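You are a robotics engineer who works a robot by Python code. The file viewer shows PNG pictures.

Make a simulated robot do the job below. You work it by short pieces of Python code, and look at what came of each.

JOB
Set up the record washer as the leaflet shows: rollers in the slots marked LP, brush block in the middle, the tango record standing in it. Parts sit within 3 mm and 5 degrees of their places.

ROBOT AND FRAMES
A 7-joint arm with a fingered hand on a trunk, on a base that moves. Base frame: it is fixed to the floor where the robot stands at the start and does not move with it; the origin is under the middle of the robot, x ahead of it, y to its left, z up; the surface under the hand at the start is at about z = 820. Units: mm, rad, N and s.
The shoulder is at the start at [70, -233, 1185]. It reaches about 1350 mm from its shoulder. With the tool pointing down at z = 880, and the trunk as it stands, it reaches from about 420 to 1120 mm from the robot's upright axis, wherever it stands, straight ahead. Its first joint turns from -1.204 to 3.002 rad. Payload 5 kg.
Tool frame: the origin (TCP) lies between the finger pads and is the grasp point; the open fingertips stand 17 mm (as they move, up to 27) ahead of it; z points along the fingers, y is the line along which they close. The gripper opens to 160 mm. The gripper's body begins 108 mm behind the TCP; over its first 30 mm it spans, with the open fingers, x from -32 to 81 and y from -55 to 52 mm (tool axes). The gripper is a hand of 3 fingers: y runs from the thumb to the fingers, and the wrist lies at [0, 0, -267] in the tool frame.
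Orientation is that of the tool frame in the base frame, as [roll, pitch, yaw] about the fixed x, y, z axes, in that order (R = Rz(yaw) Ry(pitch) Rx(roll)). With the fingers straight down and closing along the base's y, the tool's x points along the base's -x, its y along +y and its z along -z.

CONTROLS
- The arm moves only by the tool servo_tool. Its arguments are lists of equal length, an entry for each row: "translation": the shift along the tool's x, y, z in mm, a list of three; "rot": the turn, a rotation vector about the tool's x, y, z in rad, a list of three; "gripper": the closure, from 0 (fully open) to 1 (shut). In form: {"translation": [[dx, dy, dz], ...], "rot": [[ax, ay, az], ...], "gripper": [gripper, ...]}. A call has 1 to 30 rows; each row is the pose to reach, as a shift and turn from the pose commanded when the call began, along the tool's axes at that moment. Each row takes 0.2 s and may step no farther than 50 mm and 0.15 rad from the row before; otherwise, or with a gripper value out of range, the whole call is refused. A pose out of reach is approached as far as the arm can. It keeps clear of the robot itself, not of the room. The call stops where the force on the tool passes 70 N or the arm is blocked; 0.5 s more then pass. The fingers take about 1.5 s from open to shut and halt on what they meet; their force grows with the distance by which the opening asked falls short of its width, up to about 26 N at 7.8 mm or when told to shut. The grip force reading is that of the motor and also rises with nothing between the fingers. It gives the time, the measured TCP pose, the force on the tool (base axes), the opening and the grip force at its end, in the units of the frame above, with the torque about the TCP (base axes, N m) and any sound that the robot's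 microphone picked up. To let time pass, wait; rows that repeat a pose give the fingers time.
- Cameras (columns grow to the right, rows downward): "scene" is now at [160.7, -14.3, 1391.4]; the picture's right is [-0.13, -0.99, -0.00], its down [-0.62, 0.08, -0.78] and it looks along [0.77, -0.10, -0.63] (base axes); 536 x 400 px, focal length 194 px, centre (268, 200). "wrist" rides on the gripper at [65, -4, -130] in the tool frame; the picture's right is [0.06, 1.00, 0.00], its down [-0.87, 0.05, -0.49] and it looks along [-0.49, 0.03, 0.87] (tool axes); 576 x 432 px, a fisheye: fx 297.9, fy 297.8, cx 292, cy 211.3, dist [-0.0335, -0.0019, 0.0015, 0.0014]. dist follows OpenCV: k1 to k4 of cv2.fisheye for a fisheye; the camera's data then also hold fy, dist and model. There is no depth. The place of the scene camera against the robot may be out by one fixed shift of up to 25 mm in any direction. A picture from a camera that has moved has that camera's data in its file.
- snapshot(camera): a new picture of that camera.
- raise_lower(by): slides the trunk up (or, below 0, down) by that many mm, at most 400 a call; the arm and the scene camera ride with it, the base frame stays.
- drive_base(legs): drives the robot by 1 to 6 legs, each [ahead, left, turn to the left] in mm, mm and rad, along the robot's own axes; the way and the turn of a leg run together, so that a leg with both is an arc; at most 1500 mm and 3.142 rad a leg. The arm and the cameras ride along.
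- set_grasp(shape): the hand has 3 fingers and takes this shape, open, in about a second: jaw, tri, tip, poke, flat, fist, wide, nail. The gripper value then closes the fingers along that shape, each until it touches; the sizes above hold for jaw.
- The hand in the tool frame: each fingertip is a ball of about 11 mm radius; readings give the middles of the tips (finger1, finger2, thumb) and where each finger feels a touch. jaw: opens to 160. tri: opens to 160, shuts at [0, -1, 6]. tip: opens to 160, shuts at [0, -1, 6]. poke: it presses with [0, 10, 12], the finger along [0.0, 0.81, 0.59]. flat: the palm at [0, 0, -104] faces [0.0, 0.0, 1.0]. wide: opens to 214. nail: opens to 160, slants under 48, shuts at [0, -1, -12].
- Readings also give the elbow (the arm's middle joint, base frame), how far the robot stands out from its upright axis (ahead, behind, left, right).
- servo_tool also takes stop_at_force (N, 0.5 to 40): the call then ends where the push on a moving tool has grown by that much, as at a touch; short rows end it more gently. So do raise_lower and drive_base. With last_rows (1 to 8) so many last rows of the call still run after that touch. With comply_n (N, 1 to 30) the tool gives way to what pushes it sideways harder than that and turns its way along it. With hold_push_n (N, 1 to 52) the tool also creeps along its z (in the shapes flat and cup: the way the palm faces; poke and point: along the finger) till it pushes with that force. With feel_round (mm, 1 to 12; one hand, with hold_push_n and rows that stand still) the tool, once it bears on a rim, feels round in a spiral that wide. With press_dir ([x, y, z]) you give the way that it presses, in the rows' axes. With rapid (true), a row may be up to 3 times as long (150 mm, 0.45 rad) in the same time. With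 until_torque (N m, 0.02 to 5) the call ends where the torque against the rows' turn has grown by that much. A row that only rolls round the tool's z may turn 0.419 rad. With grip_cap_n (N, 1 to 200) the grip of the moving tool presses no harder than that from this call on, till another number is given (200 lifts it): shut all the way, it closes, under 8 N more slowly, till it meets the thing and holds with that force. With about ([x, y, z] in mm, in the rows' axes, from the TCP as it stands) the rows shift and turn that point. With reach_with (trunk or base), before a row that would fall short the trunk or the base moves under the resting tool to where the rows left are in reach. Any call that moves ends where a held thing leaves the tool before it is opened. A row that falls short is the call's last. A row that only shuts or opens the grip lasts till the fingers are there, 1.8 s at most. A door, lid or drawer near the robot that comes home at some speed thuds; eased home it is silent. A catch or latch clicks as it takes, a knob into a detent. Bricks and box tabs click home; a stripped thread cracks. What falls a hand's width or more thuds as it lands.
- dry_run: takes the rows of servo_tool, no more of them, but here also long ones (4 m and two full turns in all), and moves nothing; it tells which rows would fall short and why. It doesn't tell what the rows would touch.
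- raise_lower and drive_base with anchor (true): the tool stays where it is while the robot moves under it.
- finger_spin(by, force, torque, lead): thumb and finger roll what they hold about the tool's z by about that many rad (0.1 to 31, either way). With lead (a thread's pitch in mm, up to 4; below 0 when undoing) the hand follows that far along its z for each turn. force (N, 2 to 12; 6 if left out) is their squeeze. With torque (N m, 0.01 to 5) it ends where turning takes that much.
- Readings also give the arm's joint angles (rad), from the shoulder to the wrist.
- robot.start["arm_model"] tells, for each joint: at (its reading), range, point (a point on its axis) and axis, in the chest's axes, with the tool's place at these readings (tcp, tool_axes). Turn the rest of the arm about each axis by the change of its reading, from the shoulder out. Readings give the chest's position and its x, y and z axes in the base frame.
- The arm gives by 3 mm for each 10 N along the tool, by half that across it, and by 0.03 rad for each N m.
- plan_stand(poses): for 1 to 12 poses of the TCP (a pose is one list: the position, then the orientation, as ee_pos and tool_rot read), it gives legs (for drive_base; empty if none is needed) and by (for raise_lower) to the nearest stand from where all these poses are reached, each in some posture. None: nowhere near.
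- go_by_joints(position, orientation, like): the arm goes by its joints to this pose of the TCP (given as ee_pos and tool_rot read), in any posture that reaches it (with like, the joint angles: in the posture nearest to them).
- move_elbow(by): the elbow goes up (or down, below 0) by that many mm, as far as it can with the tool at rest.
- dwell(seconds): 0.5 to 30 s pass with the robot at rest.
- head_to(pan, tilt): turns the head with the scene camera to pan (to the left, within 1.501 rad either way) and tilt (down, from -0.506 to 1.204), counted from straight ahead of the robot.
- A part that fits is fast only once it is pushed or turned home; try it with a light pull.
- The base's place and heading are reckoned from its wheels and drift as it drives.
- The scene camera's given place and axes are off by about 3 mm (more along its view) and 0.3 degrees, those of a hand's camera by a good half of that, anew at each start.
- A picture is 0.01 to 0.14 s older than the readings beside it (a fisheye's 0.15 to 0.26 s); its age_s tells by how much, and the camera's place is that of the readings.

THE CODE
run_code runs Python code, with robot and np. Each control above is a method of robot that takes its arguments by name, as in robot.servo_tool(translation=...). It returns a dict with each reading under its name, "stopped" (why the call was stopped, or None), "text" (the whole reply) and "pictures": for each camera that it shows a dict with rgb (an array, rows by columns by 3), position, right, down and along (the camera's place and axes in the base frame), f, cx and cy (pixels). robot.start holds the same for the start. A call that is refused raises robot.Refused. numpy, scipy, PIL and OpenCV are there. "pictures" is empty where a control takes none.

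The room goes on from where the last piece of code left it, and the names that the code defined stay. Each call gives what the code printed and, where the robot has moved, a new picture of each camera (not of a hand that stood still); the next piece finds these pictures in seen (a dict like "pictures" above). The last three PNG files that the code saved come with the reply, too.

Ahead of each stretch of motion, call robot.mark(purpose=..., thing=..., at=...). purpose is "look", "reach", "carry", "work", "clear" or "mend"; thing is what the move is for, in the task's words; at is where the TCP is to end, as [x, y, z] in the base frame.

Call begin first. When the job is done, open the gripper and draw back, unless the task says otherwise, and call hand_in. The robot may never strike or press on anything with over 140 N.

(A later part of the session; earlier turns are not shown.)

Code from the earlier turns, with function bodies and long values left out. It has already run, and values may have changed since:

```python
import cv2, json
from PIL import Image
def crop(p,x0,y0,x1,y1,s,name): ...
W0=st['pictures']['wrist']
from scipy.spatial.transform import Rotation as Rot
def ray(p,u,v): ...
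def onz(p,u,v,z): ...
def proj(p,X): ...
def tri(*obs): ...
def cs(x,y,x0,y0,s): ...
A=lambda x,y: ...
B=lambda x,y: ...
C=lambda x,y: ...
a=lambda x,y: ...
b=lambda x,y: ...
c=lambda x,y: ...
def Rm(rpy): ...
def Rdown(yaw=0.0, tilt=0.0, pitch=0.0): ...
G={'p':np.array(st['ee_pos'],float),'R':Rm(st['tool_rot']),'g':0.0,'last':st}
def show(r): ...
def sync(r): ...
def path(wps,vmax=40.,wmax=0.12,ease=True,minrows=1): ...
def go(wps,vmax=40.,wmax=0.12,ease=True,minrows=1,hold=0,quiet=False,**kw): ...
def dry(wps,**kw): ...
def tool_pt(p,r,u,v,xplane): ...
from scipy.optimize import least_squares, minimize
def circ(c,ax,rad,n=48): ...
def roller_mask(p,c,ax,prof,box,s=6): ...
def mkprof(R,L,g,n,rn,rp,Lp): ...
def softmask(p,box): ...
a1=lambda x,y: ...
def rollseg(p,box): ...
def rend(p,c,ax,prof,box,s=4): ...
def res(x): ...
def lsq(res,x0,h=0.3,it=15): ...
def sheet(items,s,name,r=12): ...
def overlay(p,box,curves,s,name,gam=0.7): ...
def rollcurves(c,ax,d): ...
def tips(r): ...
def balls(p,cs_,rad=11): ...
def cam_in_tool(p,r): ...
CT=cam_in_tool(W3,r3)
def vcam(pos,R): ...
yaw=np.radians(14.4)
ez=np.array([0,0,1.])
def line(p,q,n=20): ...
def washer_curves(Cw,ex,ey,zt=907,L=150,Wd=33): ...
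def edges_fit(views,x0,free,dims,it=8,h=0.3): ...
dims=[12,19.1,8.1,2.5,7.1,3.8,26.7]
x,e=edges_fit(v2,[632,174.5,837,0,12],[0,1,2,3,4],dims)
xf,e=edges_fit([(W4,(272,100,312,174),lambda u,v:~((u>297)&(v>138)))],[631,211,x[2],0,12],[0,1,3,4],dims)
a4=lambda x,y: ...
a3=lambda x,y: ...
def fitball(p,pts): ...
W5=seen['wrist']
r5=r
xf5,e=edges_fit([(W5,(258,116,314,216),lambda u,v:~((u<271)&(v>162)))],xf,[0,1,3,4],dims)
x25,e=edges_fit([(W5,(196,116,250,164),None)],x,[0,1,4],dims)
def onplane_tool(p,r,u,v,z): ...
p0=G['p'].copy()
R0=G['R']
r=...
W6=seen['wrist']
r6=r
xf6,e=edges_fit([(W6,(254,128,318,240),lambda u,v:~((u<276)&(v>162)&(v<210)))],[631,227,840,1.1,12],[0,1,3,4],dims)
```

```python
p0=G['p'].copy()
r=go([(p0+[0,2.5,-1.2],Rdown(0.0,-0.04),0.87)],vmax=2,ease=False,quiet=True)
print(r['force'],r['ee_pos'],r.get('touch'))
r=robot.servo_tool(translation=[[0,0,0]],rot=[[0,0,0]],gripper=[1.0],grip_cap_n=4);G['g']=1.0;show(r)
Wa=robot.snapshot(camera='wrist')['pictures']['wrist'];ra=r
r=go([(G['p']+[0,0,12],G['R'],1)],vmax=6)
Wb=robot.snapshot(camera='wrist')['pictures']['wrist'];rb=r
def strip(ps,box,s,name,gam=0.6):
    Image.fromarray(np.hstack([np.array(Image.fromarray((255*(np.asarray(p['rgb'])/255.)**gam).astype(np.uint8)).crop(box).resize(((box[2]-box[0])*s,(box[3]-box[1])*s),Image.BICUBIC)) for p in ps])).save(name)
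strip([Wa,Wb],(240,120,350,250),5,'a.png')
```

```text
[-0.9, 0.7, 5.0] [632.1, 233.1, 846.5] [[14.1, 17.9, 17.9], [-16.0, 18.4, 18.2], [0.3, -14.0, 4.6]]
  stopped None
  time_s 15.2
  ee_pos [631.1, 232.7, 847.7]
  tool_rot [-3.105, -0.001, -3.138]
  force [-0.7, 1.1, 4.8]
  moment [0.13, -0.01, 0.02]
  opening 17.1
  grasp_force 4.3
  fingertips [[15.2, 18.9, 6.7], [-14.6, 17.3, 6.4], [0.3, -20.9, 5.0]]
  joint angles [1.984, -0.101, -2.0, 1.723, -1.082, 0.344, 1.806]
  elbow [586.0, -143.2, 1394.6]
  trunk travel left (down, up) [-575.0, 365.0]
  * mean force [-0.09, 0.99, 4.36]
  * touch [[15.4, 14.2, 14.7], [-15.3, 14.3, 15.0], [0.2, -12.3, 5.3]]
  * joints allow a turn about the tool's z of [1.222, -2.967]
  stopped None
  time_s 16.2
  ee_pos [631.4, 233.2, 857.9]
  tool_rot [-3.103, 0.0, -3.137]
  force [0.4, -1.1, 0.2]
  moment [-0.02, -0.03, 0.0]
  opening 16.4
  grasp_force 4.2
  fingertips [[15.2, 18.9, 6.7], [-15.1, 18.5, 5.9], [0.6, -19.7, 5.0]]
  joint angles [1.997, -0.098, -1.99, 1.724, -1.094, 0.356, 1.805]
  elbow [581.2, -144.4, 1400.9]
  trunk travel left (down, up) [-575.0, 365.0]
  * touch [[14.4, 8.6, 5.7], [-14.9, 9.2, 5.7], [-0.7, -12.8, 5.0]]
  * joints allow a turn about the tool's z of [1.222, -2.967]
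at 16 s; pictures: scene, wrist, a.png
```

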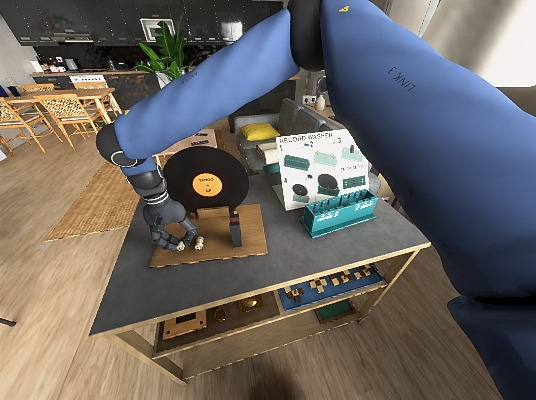

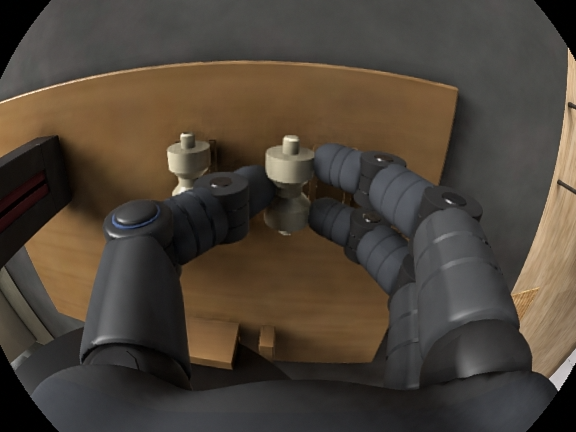

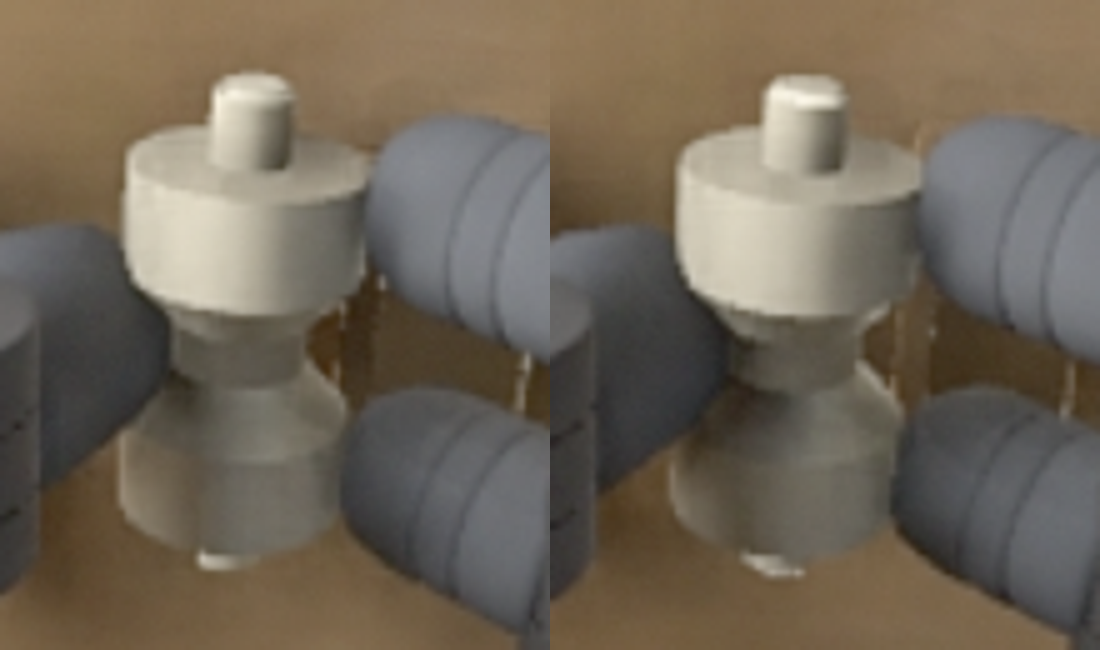

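```python
r=robot.dwell(seconds=2);show(r)
Wc=robot.snapshot(camera='wrist')['pictures']['wrist'];rc=r
def shift(p,q,box):
    g=lambda p:cv2.cvtColor(np.asarray(p['rgb']).astype(np.uint8),cv2.COLOR_RGB2GRAY).astype(np.float32)
    A_=g(p)[box[1]:box[3],box[0]:box[2]];M=np.array([[1,0,box[0]],[0,1,box[1]]],np.float32)
    cc,M=cv2.findTransformECC(A_,g(q),M,cv2.MOTION_TRANSLATION,(3,100,1e-5),None,3);return round(cc,3),M[:,2]-box[:2]
for q in (Wb,Wc): print(shift(Wa,q,(262,132,318,186)),shift(Wa,q,(262,200,312,238)))
strip([Wb,Wc],(240,120,350,250),5,'a.png')
```

```text
stopped None
  time_s 18.2
  ee_pos [631.6, 233.2, 857.8]
  tool_rot [-3.103, 0.0, -3.137]
  force [-0.5, 0.3, 0.9]
  moment [0.0, 0.04, -0.03]
  opening 16.4
  grasp_force 4.5
  fingertips [[15.2, 18.9, 6.7], [-15.1, 18.5, 5.9], [0.6, -19.7, 5.0]]
  joint angles [1.997, -0.098, -1.99, 1.724, -1.094, 0.356, 1.805]
  elbow [581.2, -144.4, 1400.9]
  trunk travel left (down, up) [-575.0, 365.0]
  * mean force [-0.04, -0.11, -0.27]
  * touch [[14.9, 9.0, 5.9], [-14.7, 8.4, 6.3], [0.0, -13.3, 4.8]]
(0.99, array([0.66, 0.4 ])) (0.805, array([0.91, 1.07]))
(0.989, array([0.65, 0.37])) (0.81, array([0.9 , 0.92]))
at 18 s; pictures: scene, wrist, a.png
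```

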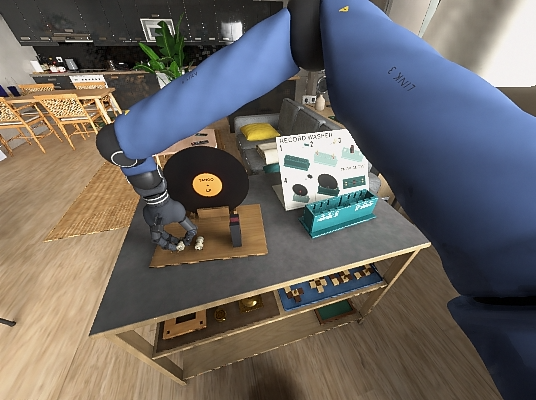

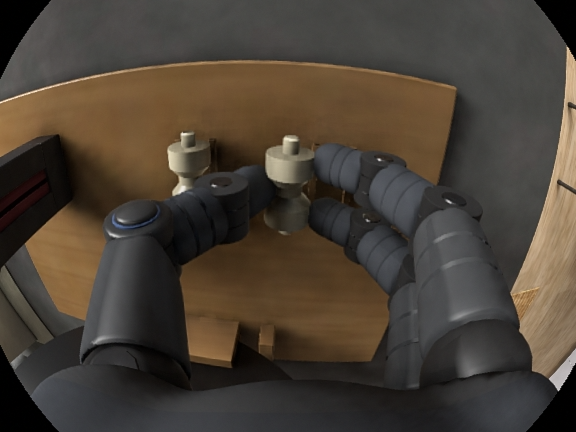

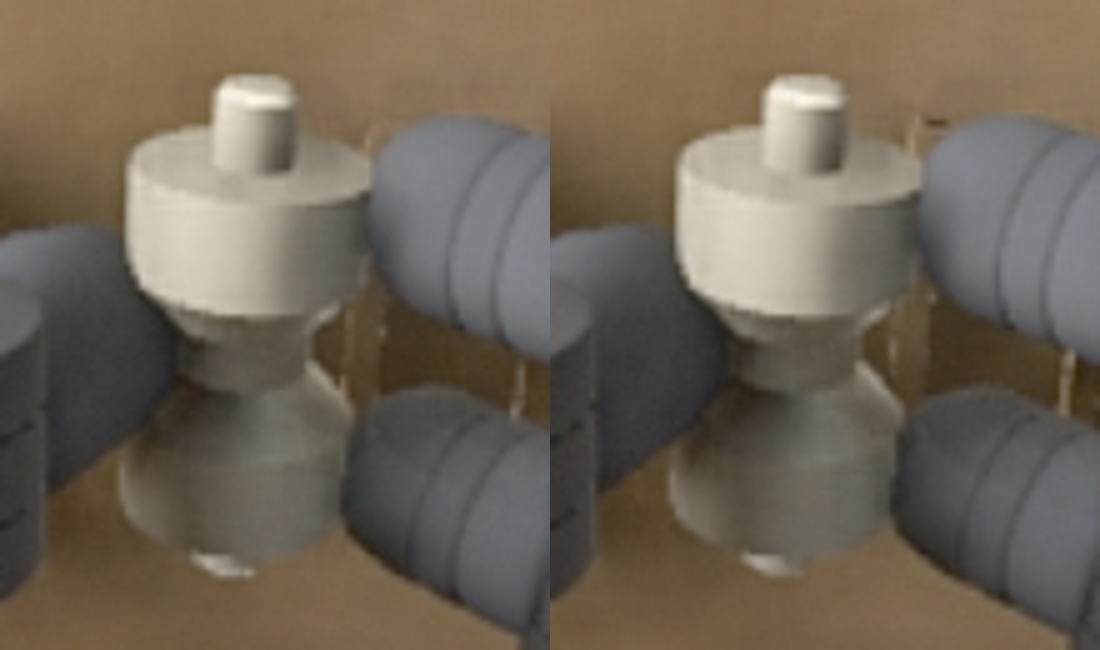

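```python
robot.mark(purpose='carry',thing='first roller to the left LP slot',at=[675,-258,920])
r=go([([631,228,900],Rdown(0,-0.035),1),([625,150,975],Rdown(0.03,-0.02),1),([605,-40,990],Rdown(0.13,0.03),1),([572,-295,962],Rdown(yaw,0.1),1)],vmax=28)
```

```text
stopped None
  time_s 24.0
  ee_pos [573.6, -294.0, 964.3]
  tool_rot [3.041, 0.006, -2.883]
  force [0.3, -0.6, 0.0]
  moment [-0.01, 0.0, -0.01]
  opening 16.5
  grasp_force 4.0
  fingertips [[15.2, 18.9, 6.7], [-15.1, 18.5, 5.9], [0.6, -19.7, 5.0]]
  joint angles [2.335, 0.955, -2.206, 2.271, -1.229, 0.375, 0.995]
  elbow [341.6, -672.7, 1410.2]
  trunk travel left (down, up) [-575.0, 365.0]
  * touch [[15.1, 8.3, 5.7], [-14.8, 9.5, 6.0], [0.4, -12.8, 4.2]]
  * joints allow a turn about the tool's z of [1.92, -4.014]
at 24 s; pictures: scene, wrist
```

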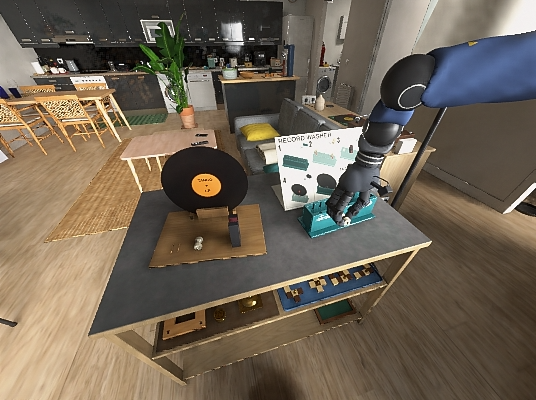

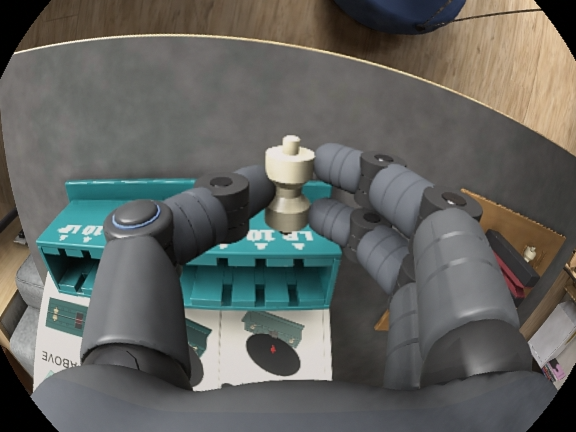

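```python
W7=seen['wrist'];r7=r
overlay(W7,(180,215,350,325),[],6,'a.png',0.7)
overlay(W7,(25,170,135,345),[],6,'b.png',0.7)
Image.fromarray(np.asarray(W7['rgb'])[::-1,::-1].astype(np.uint8)).crop((230,30,576,260)).resize((1038,690),Image.LANCZOS).save('c.png')
print(shift(Wc,W7,(268,148,312,184)))
```

```text
(0.865, array([ 0.98, -0.13]))
at 24 s; pictures: a.png, b.png, c.png
```

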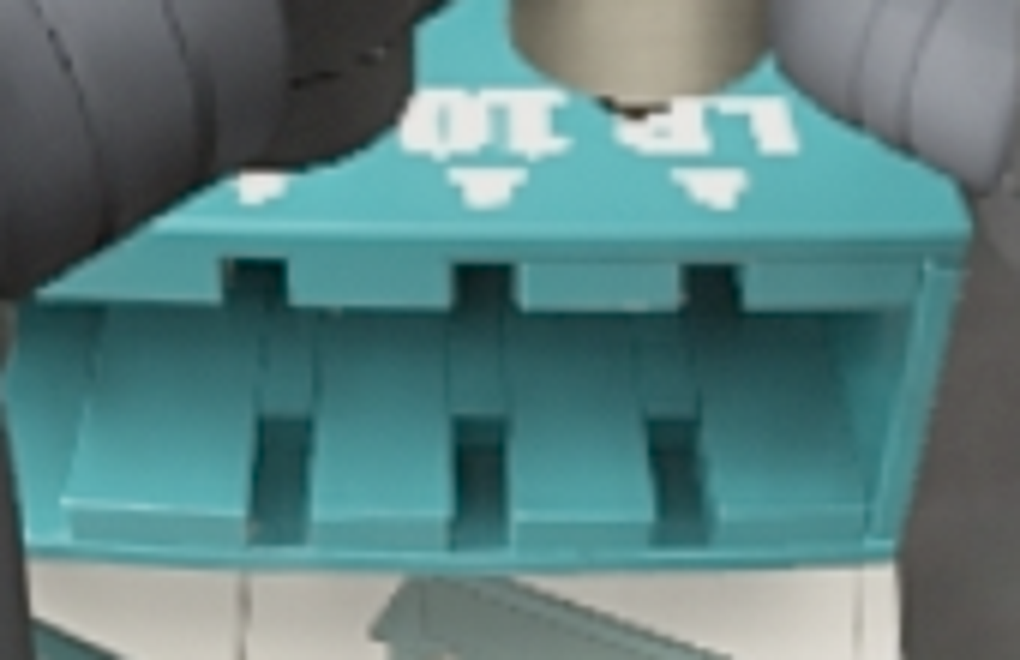

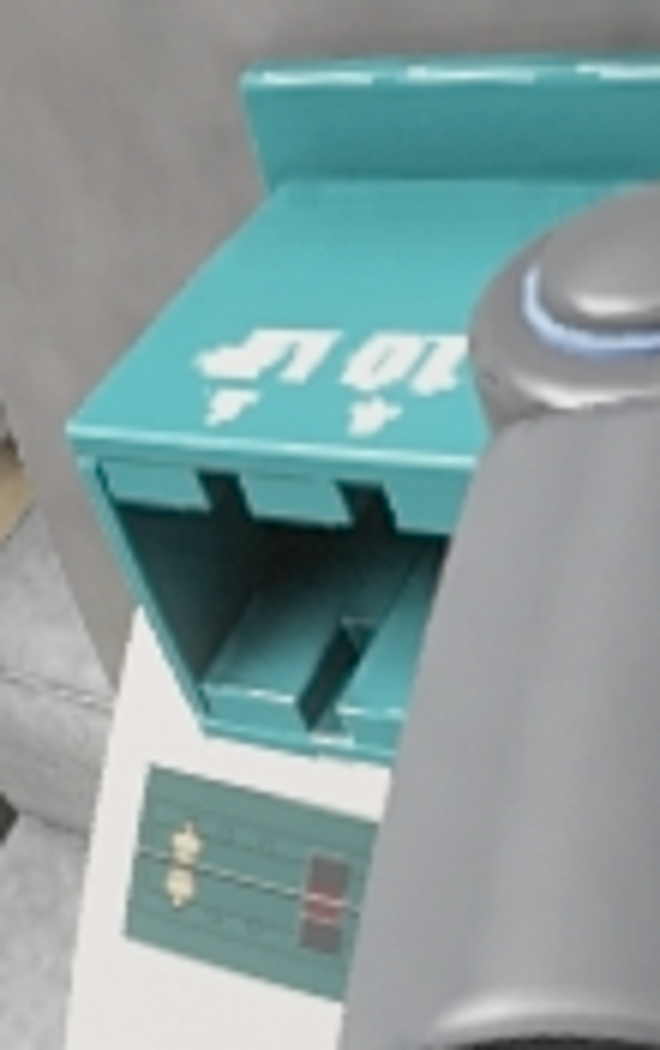

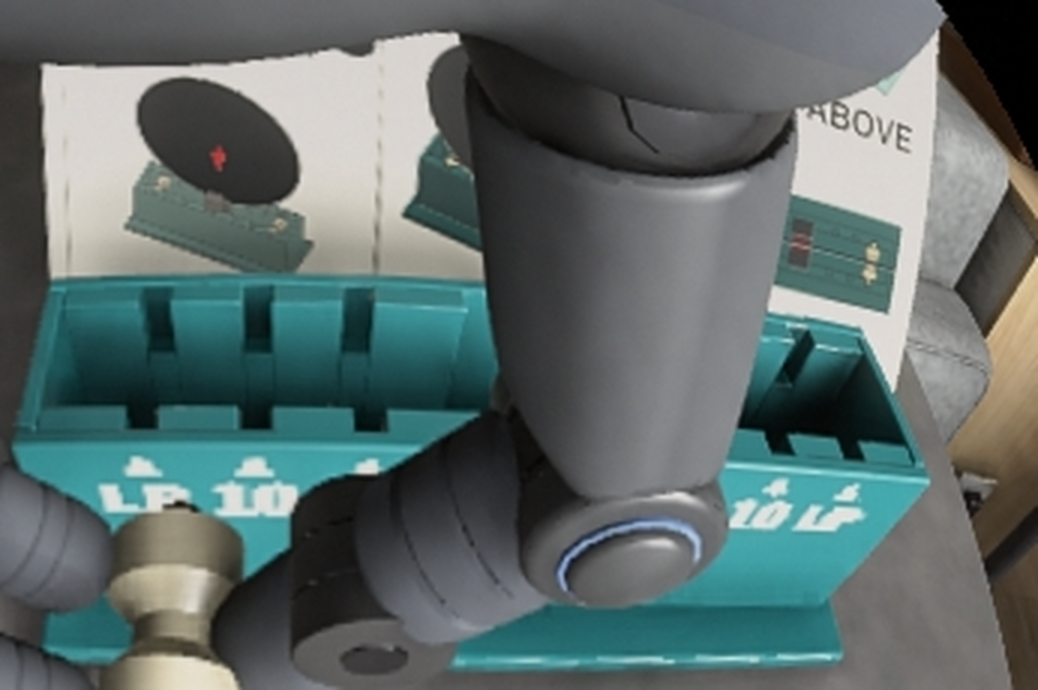

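```python
a7=lambda x,y:cs(x,y,180,215,6);b7=lambda x,y:cs(x,y,25,170,6)
# params
names=['cx','cy','yaw','zt','Wo','Ws','Wi','Lo','Li','s1','s2','s3','hw','dep','mid','zb','Wb','Lb']
P0=dict(cx=705,cy=-372,yaw=14.4,zt=907,Wo=33,Ws=29,Wi=21,Lo=150,Li=146,s1=118,s2=87,s3=56,hw=4.5,dep=22,mid=25,zb=827,Wb=55,Lb=158)
def WP(P,a_,b_,z):
    y=np.radians(P['yaw']);return np.array([P['cx']+a_*np.cos(y)-b_*np.sin(y),P['cy']+a_*np.sin(y)+b_*np.cos(y),z])
obs=[]
def ob(p,uv,e,w=1): obs.append((p,uv,e,w))
ob(W7,a7(972,238),'-Wo,Lo,zt');ob(W7,a7(897,563),'Wo,Lo,zt')
for s_,pts in [('s1',[(683,263),(743,263),(682,310),(745,308),(655,519),(717,519),(655,547),(712,546),(645,420),(700,420)]),('s2',[(452,263),(513,263),(450,309),(517,309),(450,517),(512,518),(450,548),(508,548),(455,418),(508,418)]),('s3',[(222,258),(287,259),(220,300),(288,303),(248,513),(311,515),(246,543),(307,545),(257,417),(312,418)])]:
    for i,(aa,zz) in enumerate([('-Ws','zt'),('-Wi','zt'),('Wi','zt'),('Ws','zt'),('Wi','zt-dep')]):
        ob(W7,a7(*pts[2*i]),f'{aa},{s_}-hw,{zz}');ob(W7,a7(*pts[2*i+1]),f'{aa},{s_}+hw,{zz}')
ob(W7,a7(62,498),'Wi,mid,zt');ob(W7,a7(70,535),'Ws,mid,zt');ob(W7,a7(924,265),'-Ws,Li,zt');ob(W7,a7(866,540),'Ws,Li,zt')
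ob(W7,b7(68,432),'-Wo,-Lo,zt');ob(W7,b7(203,735),'Wo,-Lo,zt')
ob(W7,b7(197,470),'-Ws,-s1-hw,zt');ob(W7,b7(238,472),'-Ws,-s1+hw,zt');ob(W7,b7(212,510),'-Wi,-s1-hw,zt');ob(W7,b7(250,515),'-Wi,-s1+hw,zt')
ob(W7,b7(340,480),'-Ws,-s2-hw,zt');ob(W7,b7(383,484),'-Ws,-s2+hw,zt');ob(W7,b7(352,526),'-Wi,-s2-hw,zt');ob(W7,b7(397,530),'-Wi,-s2+hw,zt')
ob(W7,b7(275,182),'-Wo,-Lo,zb',0.7);ob(W7,b7(243,80),'-Wb,-Lb,zb',0.5)
ob(W0,b(108,385),'-Wo,Lo,zt');ob(W0,b(222,712),'Wo,Lo,zt');ob(W0,b(395,262),'-Wo,Lo,zb');ob(W0,b(490,548),'Wo,Lo,zb')
ob(W0,b(395,143),'-Wb,Lb,zb',0.5);ob(W0,b(540,635),'Wb,Lb,zb',0.5)
def fitW(obs,P0,free=names,prior=None):
    def rs(x):
        P=dict(P0);P.update(zip(free,x));o=[]
        for p,uv,e,w in obs: o+=list(w*(proj(p,WP(P,*eval(e,{},P)))[0]-uv))
        if prior:
            for k,(m,s) in prior.items(): o.append((P[k]-m)/s)
        return np.array(o)
    s=least_squares(rs,[P0[k] for k in free],loss='soft_l1');P=dict(P0);P.update(zip(free,s.x));return P,s.fun
PW,f=fitW(obs,P0);print({k:round(v,1) for k,v in PW.items()});print(np.abs(f).mean(),f[-12:])
PW2,f=fitW(obs,P0,prior={'zb':(827,0.3)});print({k:round(v,1) for k,v in PW2.items()});print(np.abs(f).mean(),f[-13:])
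print(WP(PW,0,PW['s1'],PW['zt']),WP(PW,0,-PW['s1'],PW['zt']))
```

```text
{'cx': np.float64(700.0), 'cy': np.float64(-356.2), 'yaw': np.float64(13.8), 'zt': np.float64(912.4), 'Wo': np.float64(32.5), 'Ws': np.float64(27.8), 'Wi': np.float64(20.3), 'Lo': np.float64(141.9), 'Li': np.float64(136.2), 's1': np.float64(108.1), 's2': np.float64(77.9), 's3': np.float64(47.8), 'hw': np.float64(4.3), 'dep': np.float64(20.6), 'mid': np.float64(15.5), 'zb': np.float64(829.7), 'Wb': np.float64(54.0), 'Lb': np.float64(148.4)}
0.30971851797229516 [ 0.59 -0.26 -0.22 -0.27  0.21 -0.5  -0.21  0.49 -0.33  0.22 -0.04  0.32]
{'cx': np.float64(700.4), 'cy': np.float64(-356.3), 'yaw': np.float64(13.8), 'zt': np.float64(912.0), 'Wo': np.float64(32.5), 'Ws': np.float64(27.8), 'Wi': np.float64(20.4), 'Lo': np.float64(142.1), 'Li': np.float64(136.5), 's1': np.float64(108.3), 's2': np.float64(78.1), 's3': np.float64(47.9), 'hw': np.float64(4.3), 'dep': np.float64(20.7), 'mid': np.float64(15.6), 'zb': np.float64(827.1), 'Wb': np.float64(53.7), 'Lb': np.float64(148.8)}
0.3247113151318292 [ 0.77 -0.15 -0.04 -0.2   1.07 -0.68  0.62  0.2   0.14  0.19  0.37  0.08  0.27]
[ 674.25 -251.2   912.36] [ 725.67 -461.15  912.36]
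at 24 s; pictures: none, as the robot has not moved
```

```python
CT0=dict(position=np.array([64.9,-2.7,-130.7]),right=CT['right'],down=CT['down'],along=CT['along'])
def toolcam(p):
    d=dict(p);d.update(CT0);return d
def seg2(p,box):
    im=softmask(p,box);ra=(im[...,0]-im[...,2])/np.maximum(im[...,0],25)
    return ra
T7=toolcam(W7);box=(258,128,322,242)
ra=seg2(W7,box);sg=np.clip((ra-0.05)/0.1,0,1)
Image.fromarray((sg*255).astype(np.uint8)).resize((64*6,114*6),Image.NEAREST).save('b.png')
def fit_in_hand(T,sg,box,x0,free,mask=None):
    x0=np.array(x0,float)
    def rs(y):
        x=x0.copy();x[free]=y
        d=cv2.GaussianBlur(rend(T,x[:3],[1,x[3]/30,x[4]/30],mkprof(*x[5:]),box)-sg,(0,0),0.8)
        if mask is not None: d=d*mask(*np.meshgrid(np.arange(box[0],box[2]),np.arange(box[1],box[3])))
        return d.ravel()
    y,e=lsq(rs,x0[free],it=12);x=x0.copy();x[free]=y;return x,e
xh,e=fit_in_hand(T7,sg,box,[0,-1,5.5,0,0]+dims,[0,1,3,5,6,7,9,10,11],lambda u,v:~((u<279)&(v>168)&(v<208))&(v<229));print(xh,e)
overlay(T7,(245,125,335,245),rollcurves(xh[:3],[1,xh[3]/30,xh[4]/30],xh[5:]),8,'a.png')
```

```text
[ 0.36 -0.53  5.5  -0.06  0.   11.19 15.93  9.04  2.5   5.64  4.91 24.76] 325.1753551875081
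at 24 s; pictures: b.png, a.png
```

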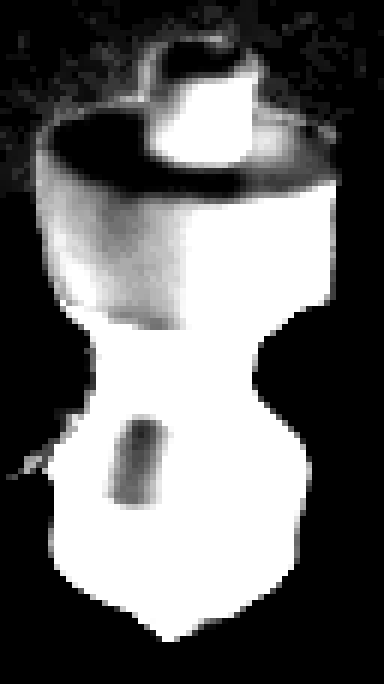

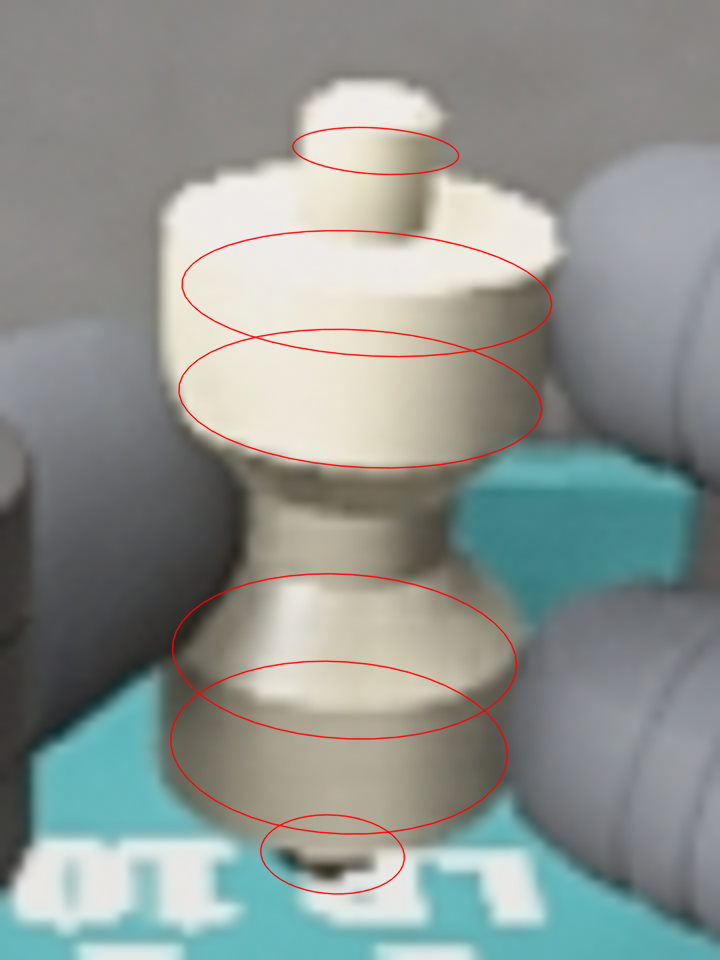

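```python
def fit_circles(T,sets,x0,free,prior=None):
    # x: c(3), ay, az, R,L,g,rp,Lp
    x0=np.array(x0,float)
    def rs(y):
        x=x0.copy();x[free]=y;ax=np.array([1,x[3],x[4]]);ax/=np.linalg.norm(ax);R_,L,g,rp,Lp=x[5:]
        o=[]
        for key,pts in sets.items():
            t,rr={'L':(L,R_),'g':(g,R_),'-g':(-g,R_),'-L':(-L,R_),'p':(Lp,rp),'-p':(-Lp,rp)}[key]
            q=proj(T,circ(x[:3]+ax*t,ax,rr,720))
            for pt in pts:
                d=q-pt;i=np.argmin((d**2).sum(1));i=min(i,718);tv=q[i+1]-q[i];nv=np.array([tv[1],-tv[0]])/np.linalg.norm(tv);o.append(d[i]@nv)
        if prior:
            for i,(m,s) in prior.items(): o.append((x[i]-m)/s)
        return np.array(o)
    s=least_squares(rs,x0[free],loss='soft_l1',f_scale=0.5);x=x0.copy();x[free]=s.x;return x,s.fun
k8=lambda L_:[np.array(cs(x_,y_,245,125,8)) for x_,y_ in L_]
sets={'L':k8([(163,225),(200,183),(280,162),(450,178),(520,200),(556,245),(520,277),(440,293),(350,292)]),'g':k8([(210,440),(280,466),(350,475),(450,467),(520,440),(543,400)]),'-g':k8([(220,683),(300,708),(360,712),(450,697),(510,665)]),'-L':k8([(165,770),(200,815),(260,843),(340,852),(430,843),(490,808)]),'p':k8([(298,115),(330,85),(375,79),(420,90),(443,118),(380,135)])}
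xh,f=fit_circles(T7,sets,[0.5,-1,5.5,0,0,12,19.1,8.1,4,26.7],[0,1,2,3,4,6,7,8,9]);print(xh.round(3).tolist(),np.abs(f).mean())
xh2,f=fit_circles(T7,sets,[0.5,-1,5.5,0,0,12,19.1,8.1,4,26.7],[0,1,3,5,6,7,8,9]);print(xh2.round(3).tolist(),np.abs(f).mean())
def rc2(x): return rollcurves(x[:3],[1,x[3],x[4]],[x[5],x[6],x[7],0,0,x[8],x[9]])
overlay(T7,(245,125,335,245),rc2(xh2),8,'a.png')
```

```text
[0.173, -0.874, 9.127, -0.014, -0.04, 12.0, 19.302, 8.219, 4.906, 27.015] 0.21673935864878235
[1.723, -0.892, 5.5, -0.016, 0.0, 11.87, 18.516, 7.814, 5.121, 26.199] 0.37187404413610625
at 24 s; pictures: a.png
```

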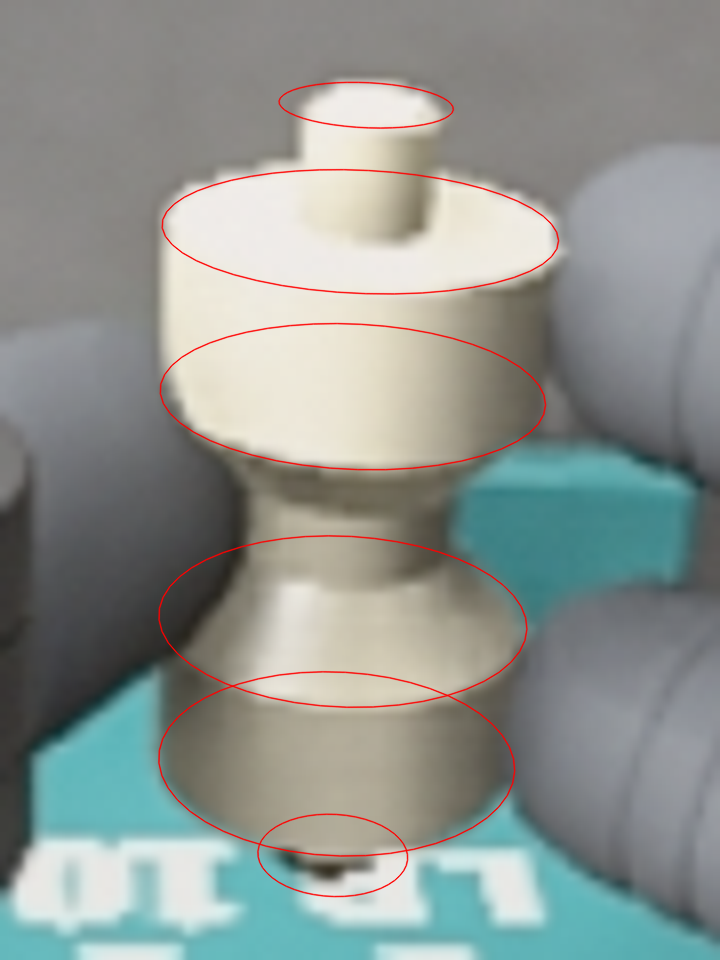

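```python
def wax(P):
    y=np.radians(P['yaw']);return np.array([np.cos(y),np.sin(y),0]),np.array([-np.sin(y),np.cos(y),0])
def roller_pose(P,b_,h,tilt,c_t,ax_t,flip=False,da=0):
    R=Rdown(np.radians(P['yaw'])+(np.pi if flip else 0),tilt)
    ax_t=np.array(ax_t,float);ax_t/=np.linalg.norm(ax_t)
    v=np.cross(ax_t,[1,0,0]);R=R@Rot.from_rotvec(v).as_matrix()
    return WP(P,da,b_,P['zt']+h)-R@np.array(c_t),R
c_t=[1.1,-0.9,7.0];ax_t=[1,-0.015,-0.015]
pH,RH=roller_pose(PW,PW['s1'],24,0.6,c_t,ax_t)
pM,RM=roller_pose(PW,PW['s1']-8,46,0.45,c_t,ax_t,da=-30)
pE,RE=roller_pose(PW,PW['s1'],-2,0.6,c_t,ax_t)
print(pH,pE,RH@np.array(ax_t))
dry([(pM,RM,1),(pH,RH,1),(pE,RE,1)],vmax=20,wmax=0.07)
p2,R2=roller_pose(PW,-PW['s1'],-2,0.6,c_t,ax_t,flip=True)
print(robot.plan_stand(poses=[list(p2)+list(Rot.from_matrix(R2).as_euler('xyz')),list(pE)+list(Rot.from_matrix(RE).as_euler('xyz'))])['text'])
```

```text
[ 676.   -254.1   942.65] [ 676.   -254.1   916.65] [-0.97 -0.24  0.  ]
11 every row is in reach
fingertips at the last pose, as now bent (base frame): [[659.0, -237.0, 923.0], [689.0, -230.0, 924.0], [681.0, -266.0, 902.0]]
legs: []
by: 0.0
at 24 s; pictures: scene, wrist
```

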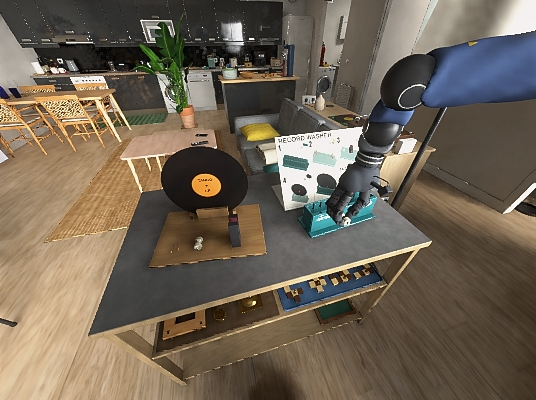

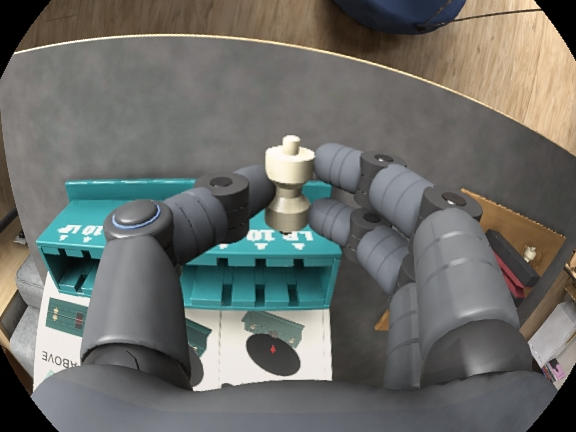

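```python
r=go([(pM,RM,1),(pH,RH,1)],vmax=18,wmax=0.065)
```

```text
stopped None
  time_s 26.6
  ee_pos [678.1, -254.4, 943.8]
  tool_rot [2.546, 0.008, -2.916]
  force [0.3, 0.5, -1.5]
  moment [0.0, 0.01, -0.01]
  opening 16.5
  grasp_force 4.2
  fingertips [[15.2, 18.9, 6.7], [-15.1, 18.5, 5.9], [0.6, -19.7, 5.0]]
  joint angles [2.061, 1.033, -2.087, 1.946, -0.965, 0.635, 0.82]
  elbow [359.3, -700.3, 1316.1]
  trunk travel left (down, up) [-575.0, 365.0]
  * touch [[15.0, 8.3, 6.5], [-15.1, 8.7, 6.7], [-0.2, -13.2, 5.0]]
  * joints allow a turn about the tool's z of [2.269, -3.84]
at 27 s; pictures: scene, wrist
```

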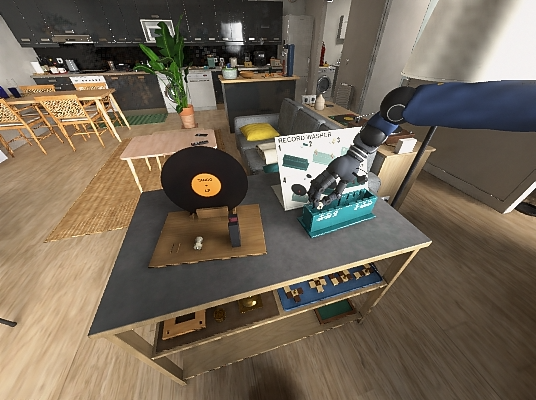

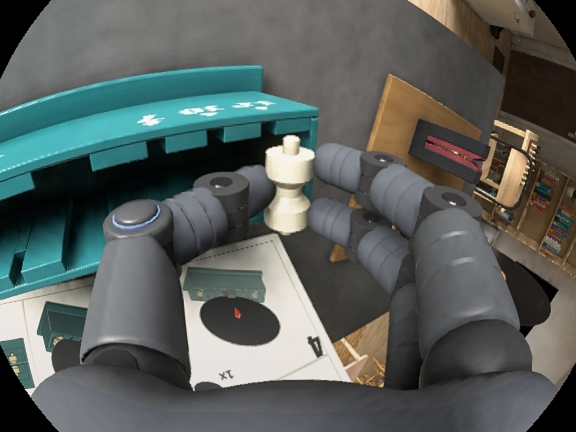

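```python
W8=seen['wrist'];r8=r
def wcurves(P):
    Q=lambda a_,b_,z=None:WP(P,a_,b_,P['zt'] if z is None else z)
    cv=[line(Q(-P['Wo'],P['Lo']),Q(-P['Wo'],-P['Lo']),60),line(Q(P['Wo'],P['Lo']),Q(P['Wo'],-P['Lo']),60)]
    for sg in(1,-1):
        cv+=[line(Q(-P['Wo'],sg*P['Lo']),Q(P['Wo'],sg*P['Lo'])),line(Q(-P['Ws'],sg*P['Li']),Q(P['Ws'],sg*P['Li']))]
        for sa in(1,-1):
            pts=[(P['Ws'],0),(P['Ws'],P['mid']),(P['Wi'],P['mid'])]
            for s_ in(P['s3'],P['s2'],P['s1']): pts+=[(P['Wi'],s_-P['hw']),(P['Ws'],s_-P['hw']),(P['Ws'],s_+P['hw']),(P['Wi'],s_+P['hw'])]
            pts.append((P['Wi'],P['Li']))
            cv.append(np.array([Q(sa*a_,sg*b_) for a_,b_ in pts]))
    return cv
overlay(W8,(170,90,340,190),wcurves(PW),6,'a.png',0.55)
overlay(W8,(0,130,170,310),wcurves(PW),6,'b.png',0.55)
overlay(W8,(170,90,340,190),[],6,'c.png',0.55)
```

```text
at 27 s; pictures: a.png, b.png, c.png
```

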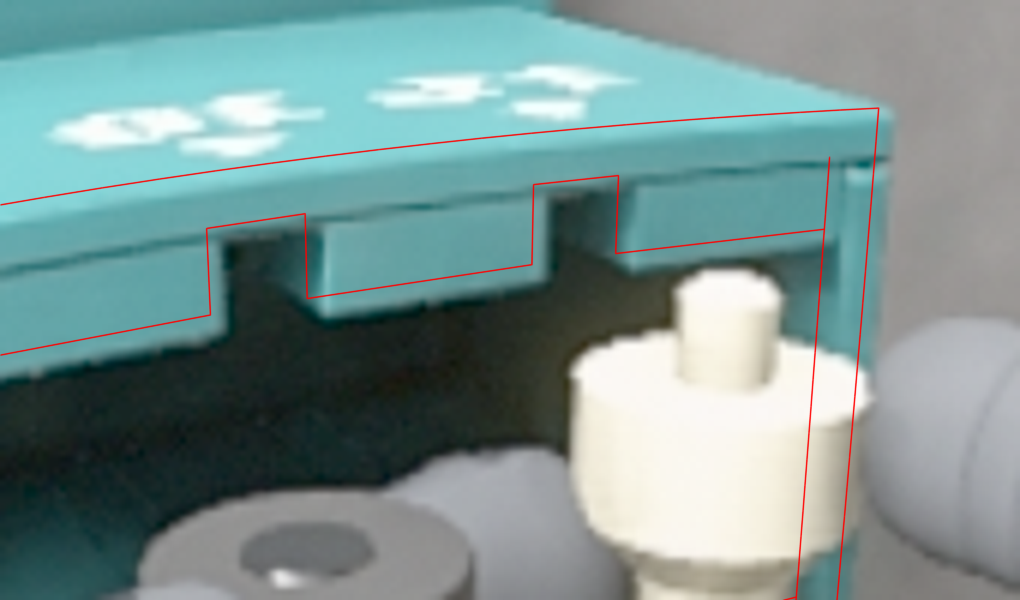

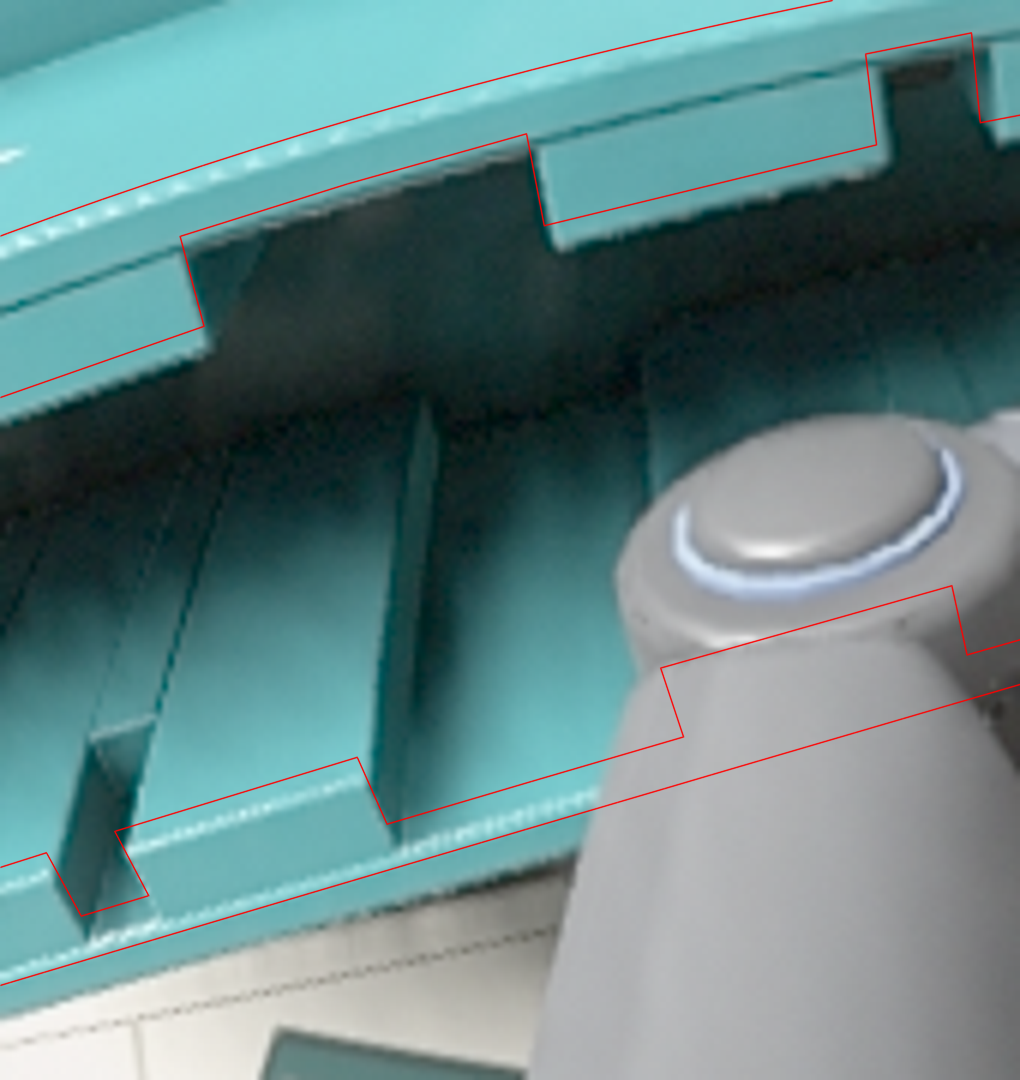

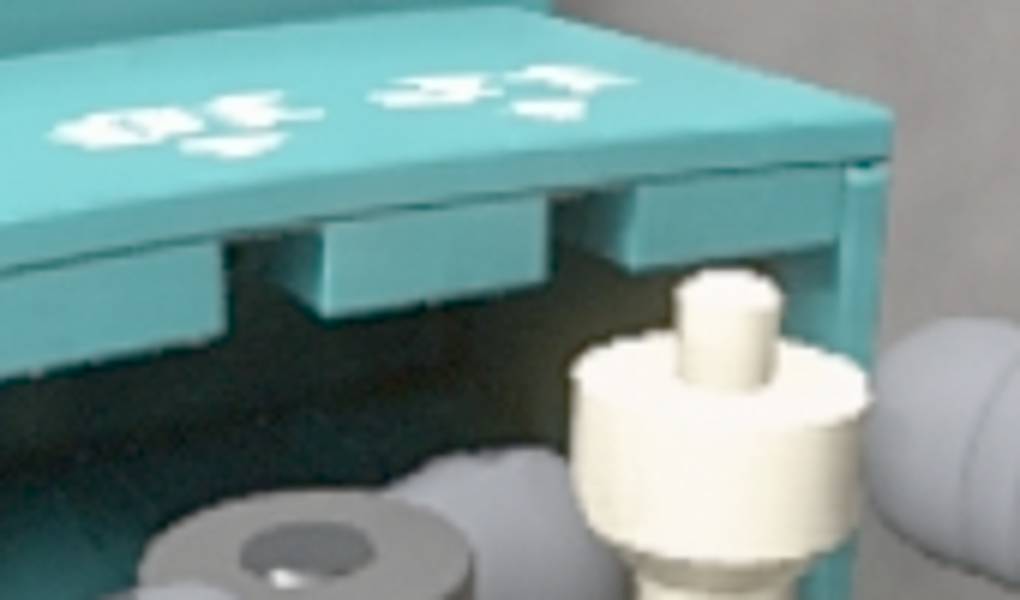

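```python
a8=lambda x,y:cs(x,y,170,90,6);b8=lambda x,y:cs(x,y,0,130,6)
obs7=list(obs);obs=[]
for uv,e in [((549,196),'-Ws,s1-hw,zt'),((550,281),'-Wi,s1-hw,zt'),((633,186),'-Ws,s1+hw,zt'),((630,271),'-Wi,s1+hw,zt'),((222,241),'-Ws,s2-hw,zt'),((229,334),'-Wi,s2-hw,zt'),((322,226),'-Ws,s2+hw,zt'),((323,320),'-Wi,s2+hw,zt'),((893,113),'-Wo,Lo,zt'),((844,166),'-Ws,Li,zt'),((838,243),'-Wi,Li,zt')]: ob(W8,a8(*uv),e)
for uv,e in [((535,148),'-Ws,mid,zt'),((556,250),'-Wi,mid,zt'),((184,252),'-Ws,-mid,zt'),((213,353),'-Wi,-mid,zt'),((881,66),'-Ws,s3-hw,zt'),((892,166),'-Wi,s3-hw,zt'),((987,43),'-Ws,s3+hw,zt'),((998,146),'-Wi,s3+hw,zt'),((369,773),'Wi,-mid,zt'),((398,847),'Ws,-mid,zt'),((128,848),'Wi,-s3+hw,zt'),((162,918),'Ws,-s3+hw,zt'),((53,870),'Wi,-s3-hw,zt'),((88,940),'Ws,-s3-hw,zt'),((88,738),'Wi,-s3-hw,zt-dep'),((155,717),'Wi,-s3+hw,zt-dep')]: ob(W8,b8(*uv),e)
obs8=list(obs)
PA,f=fitW(obs7+obs8,PW);print({k:round(float(v),1) for k,v in PA.items()},np.abs(f).mean())
P8,f=fitW(obs8,PA,free=['cx','cy','yaw','zt']);print({k:round(float(P8[k]),2) for k in['cx','cy','yaw','zt']},np.abs(f).mean())
P8b,f=fitW(obs8,PA,free=['cx','cy','yaw','zt','Wo','Ws','Wi','hw','Li','Lo']);print({k:round(float(v),1) for k,v in P8b.items()},np.abs(f).mean())
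def tool_from_cam(p):
    Rc=np.array([p['right'],p['down'],p['along']]).T;Rt=np.array([CT0['right'],CT0['down'],CT0['along']]).T
    R=Rc@np.linalg.inv(Rt);U,_,V=np.linalg.svd(R);R=U@V
    return np.array(p['position'])-R@CT0['position'],R
def inW(P,X):
    ex,ey=wax(P);d=np.array(X)-[P['cx'],P['cy'],P['zt']];return np.array([d@ex,d@ey,d[2]])
pt,Rt=tool_from_cam(W8);print(pt,r8['ee_pos'])
for P in (P8,P8b):
    print('roller in washer',inW(P,pt+Rt@c_t),'slot',P['s1'],'axis',[round(float((Rt@ax_t)@e_),3) for e_ in (*wax(P),ez)])
overlay(toolcam(W8),(245,125,335,245),rc2(np.r_[c_t,ax_t[1:],11.95,18.9,8,4,26.5]),8,'a.png',1.3)
```

```text
{'cx': 701.9, 'cy': -355.8, 'yaw': 13.8, 'zt': 911.3, 'Wo': 33.2, 'Ws': 28.5, 'Wi': 20.4, 'Lo': 143.2, 'Li': 138.3, 's1': 109.1, 's2': 78.8, 's3': 48.3, 'hw': 4.4, 'dep': 21.3, 'mid': 15.6, 'zb': 829.6, 'Wb': 55.4, 'Lb': 148.5} 0.7620227816281095
{'cx': 701.74, 'cy': -355.28, 'yaw': 13.8, 'zt': 912.45} 0.2882970539804913
{'cx': 701.6, 'cy': -355.3, 'yaw': 13.9, 'zt': 912.7, 'Wo': 33.5, 'Ws': 28.3, 'Wi': 20.1, 'Lo': 143.1, 'Li': 137.4, 's1': 109.1, 's2': 78.8, 's3': 48.3, 'hw': 4.4, 'dep': 21.3, 'mid': 15.6, 'zb': 829.6, 'Wb': 55.4, 'Lb': 148.5} 0.1980475396945836
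[ 678.54 -253.19  942.7 ] [678.1, -254.4, 943.8]
roller in washer [  0.83 107.88  23.94] slot 109.14777263704573 axis [-1.0, -0.005, -0.005]
roller in washer [  1.1  107.84  23.7 ] slot 109.14777263704573 axis [-1.0, -0.004, -0.005]
at 27 s; pictures: a.png
```

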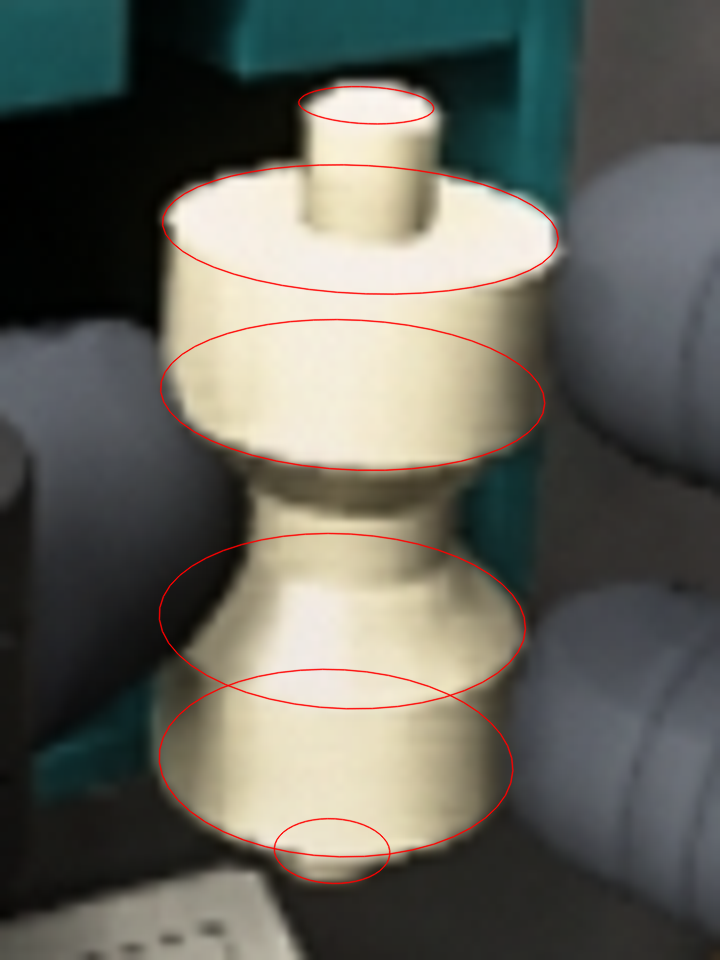

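```python
PW=P8b;ex,ey=wax(PW)
r=go([(G['p']-0.95*ex+1.25*ey-10*ez,G['R'],1)],vmax=5,stop_at_force=2.5)
```

```text
stopped None
  time_s 27.7
  ee_pos [679.1, -252.1, 933.4]
  tool_rot [2.546, 0.008, -2.916]
  force [1.0, -0.7, -0.5]
  moment [0.01, 0.05, 0.0]
  opening 16.5
  grasp_force 4.3
  fingertips [[15.2, 18.9, 6.7], [-15.1, 18.5, 5.9], [0.6, -19.7, 5.0]]
  joint angles [2.046, 1.031, -2.087, 1.948, -0.956, 0.621, 0.819]
  elbow [360.5, -695.7, 1310.8]
  trunk travel left (down, up) [-575.0, 365.0]
  * touch [[14.7, 8.7, 5.9], [-14.8, 8.9, 6.0], [-0.7, -13.0, 5.2]]
  * joints allow a turn about the tool's z of [2.269, -3.84]
at 28 s; pictures: scene, wrist
```

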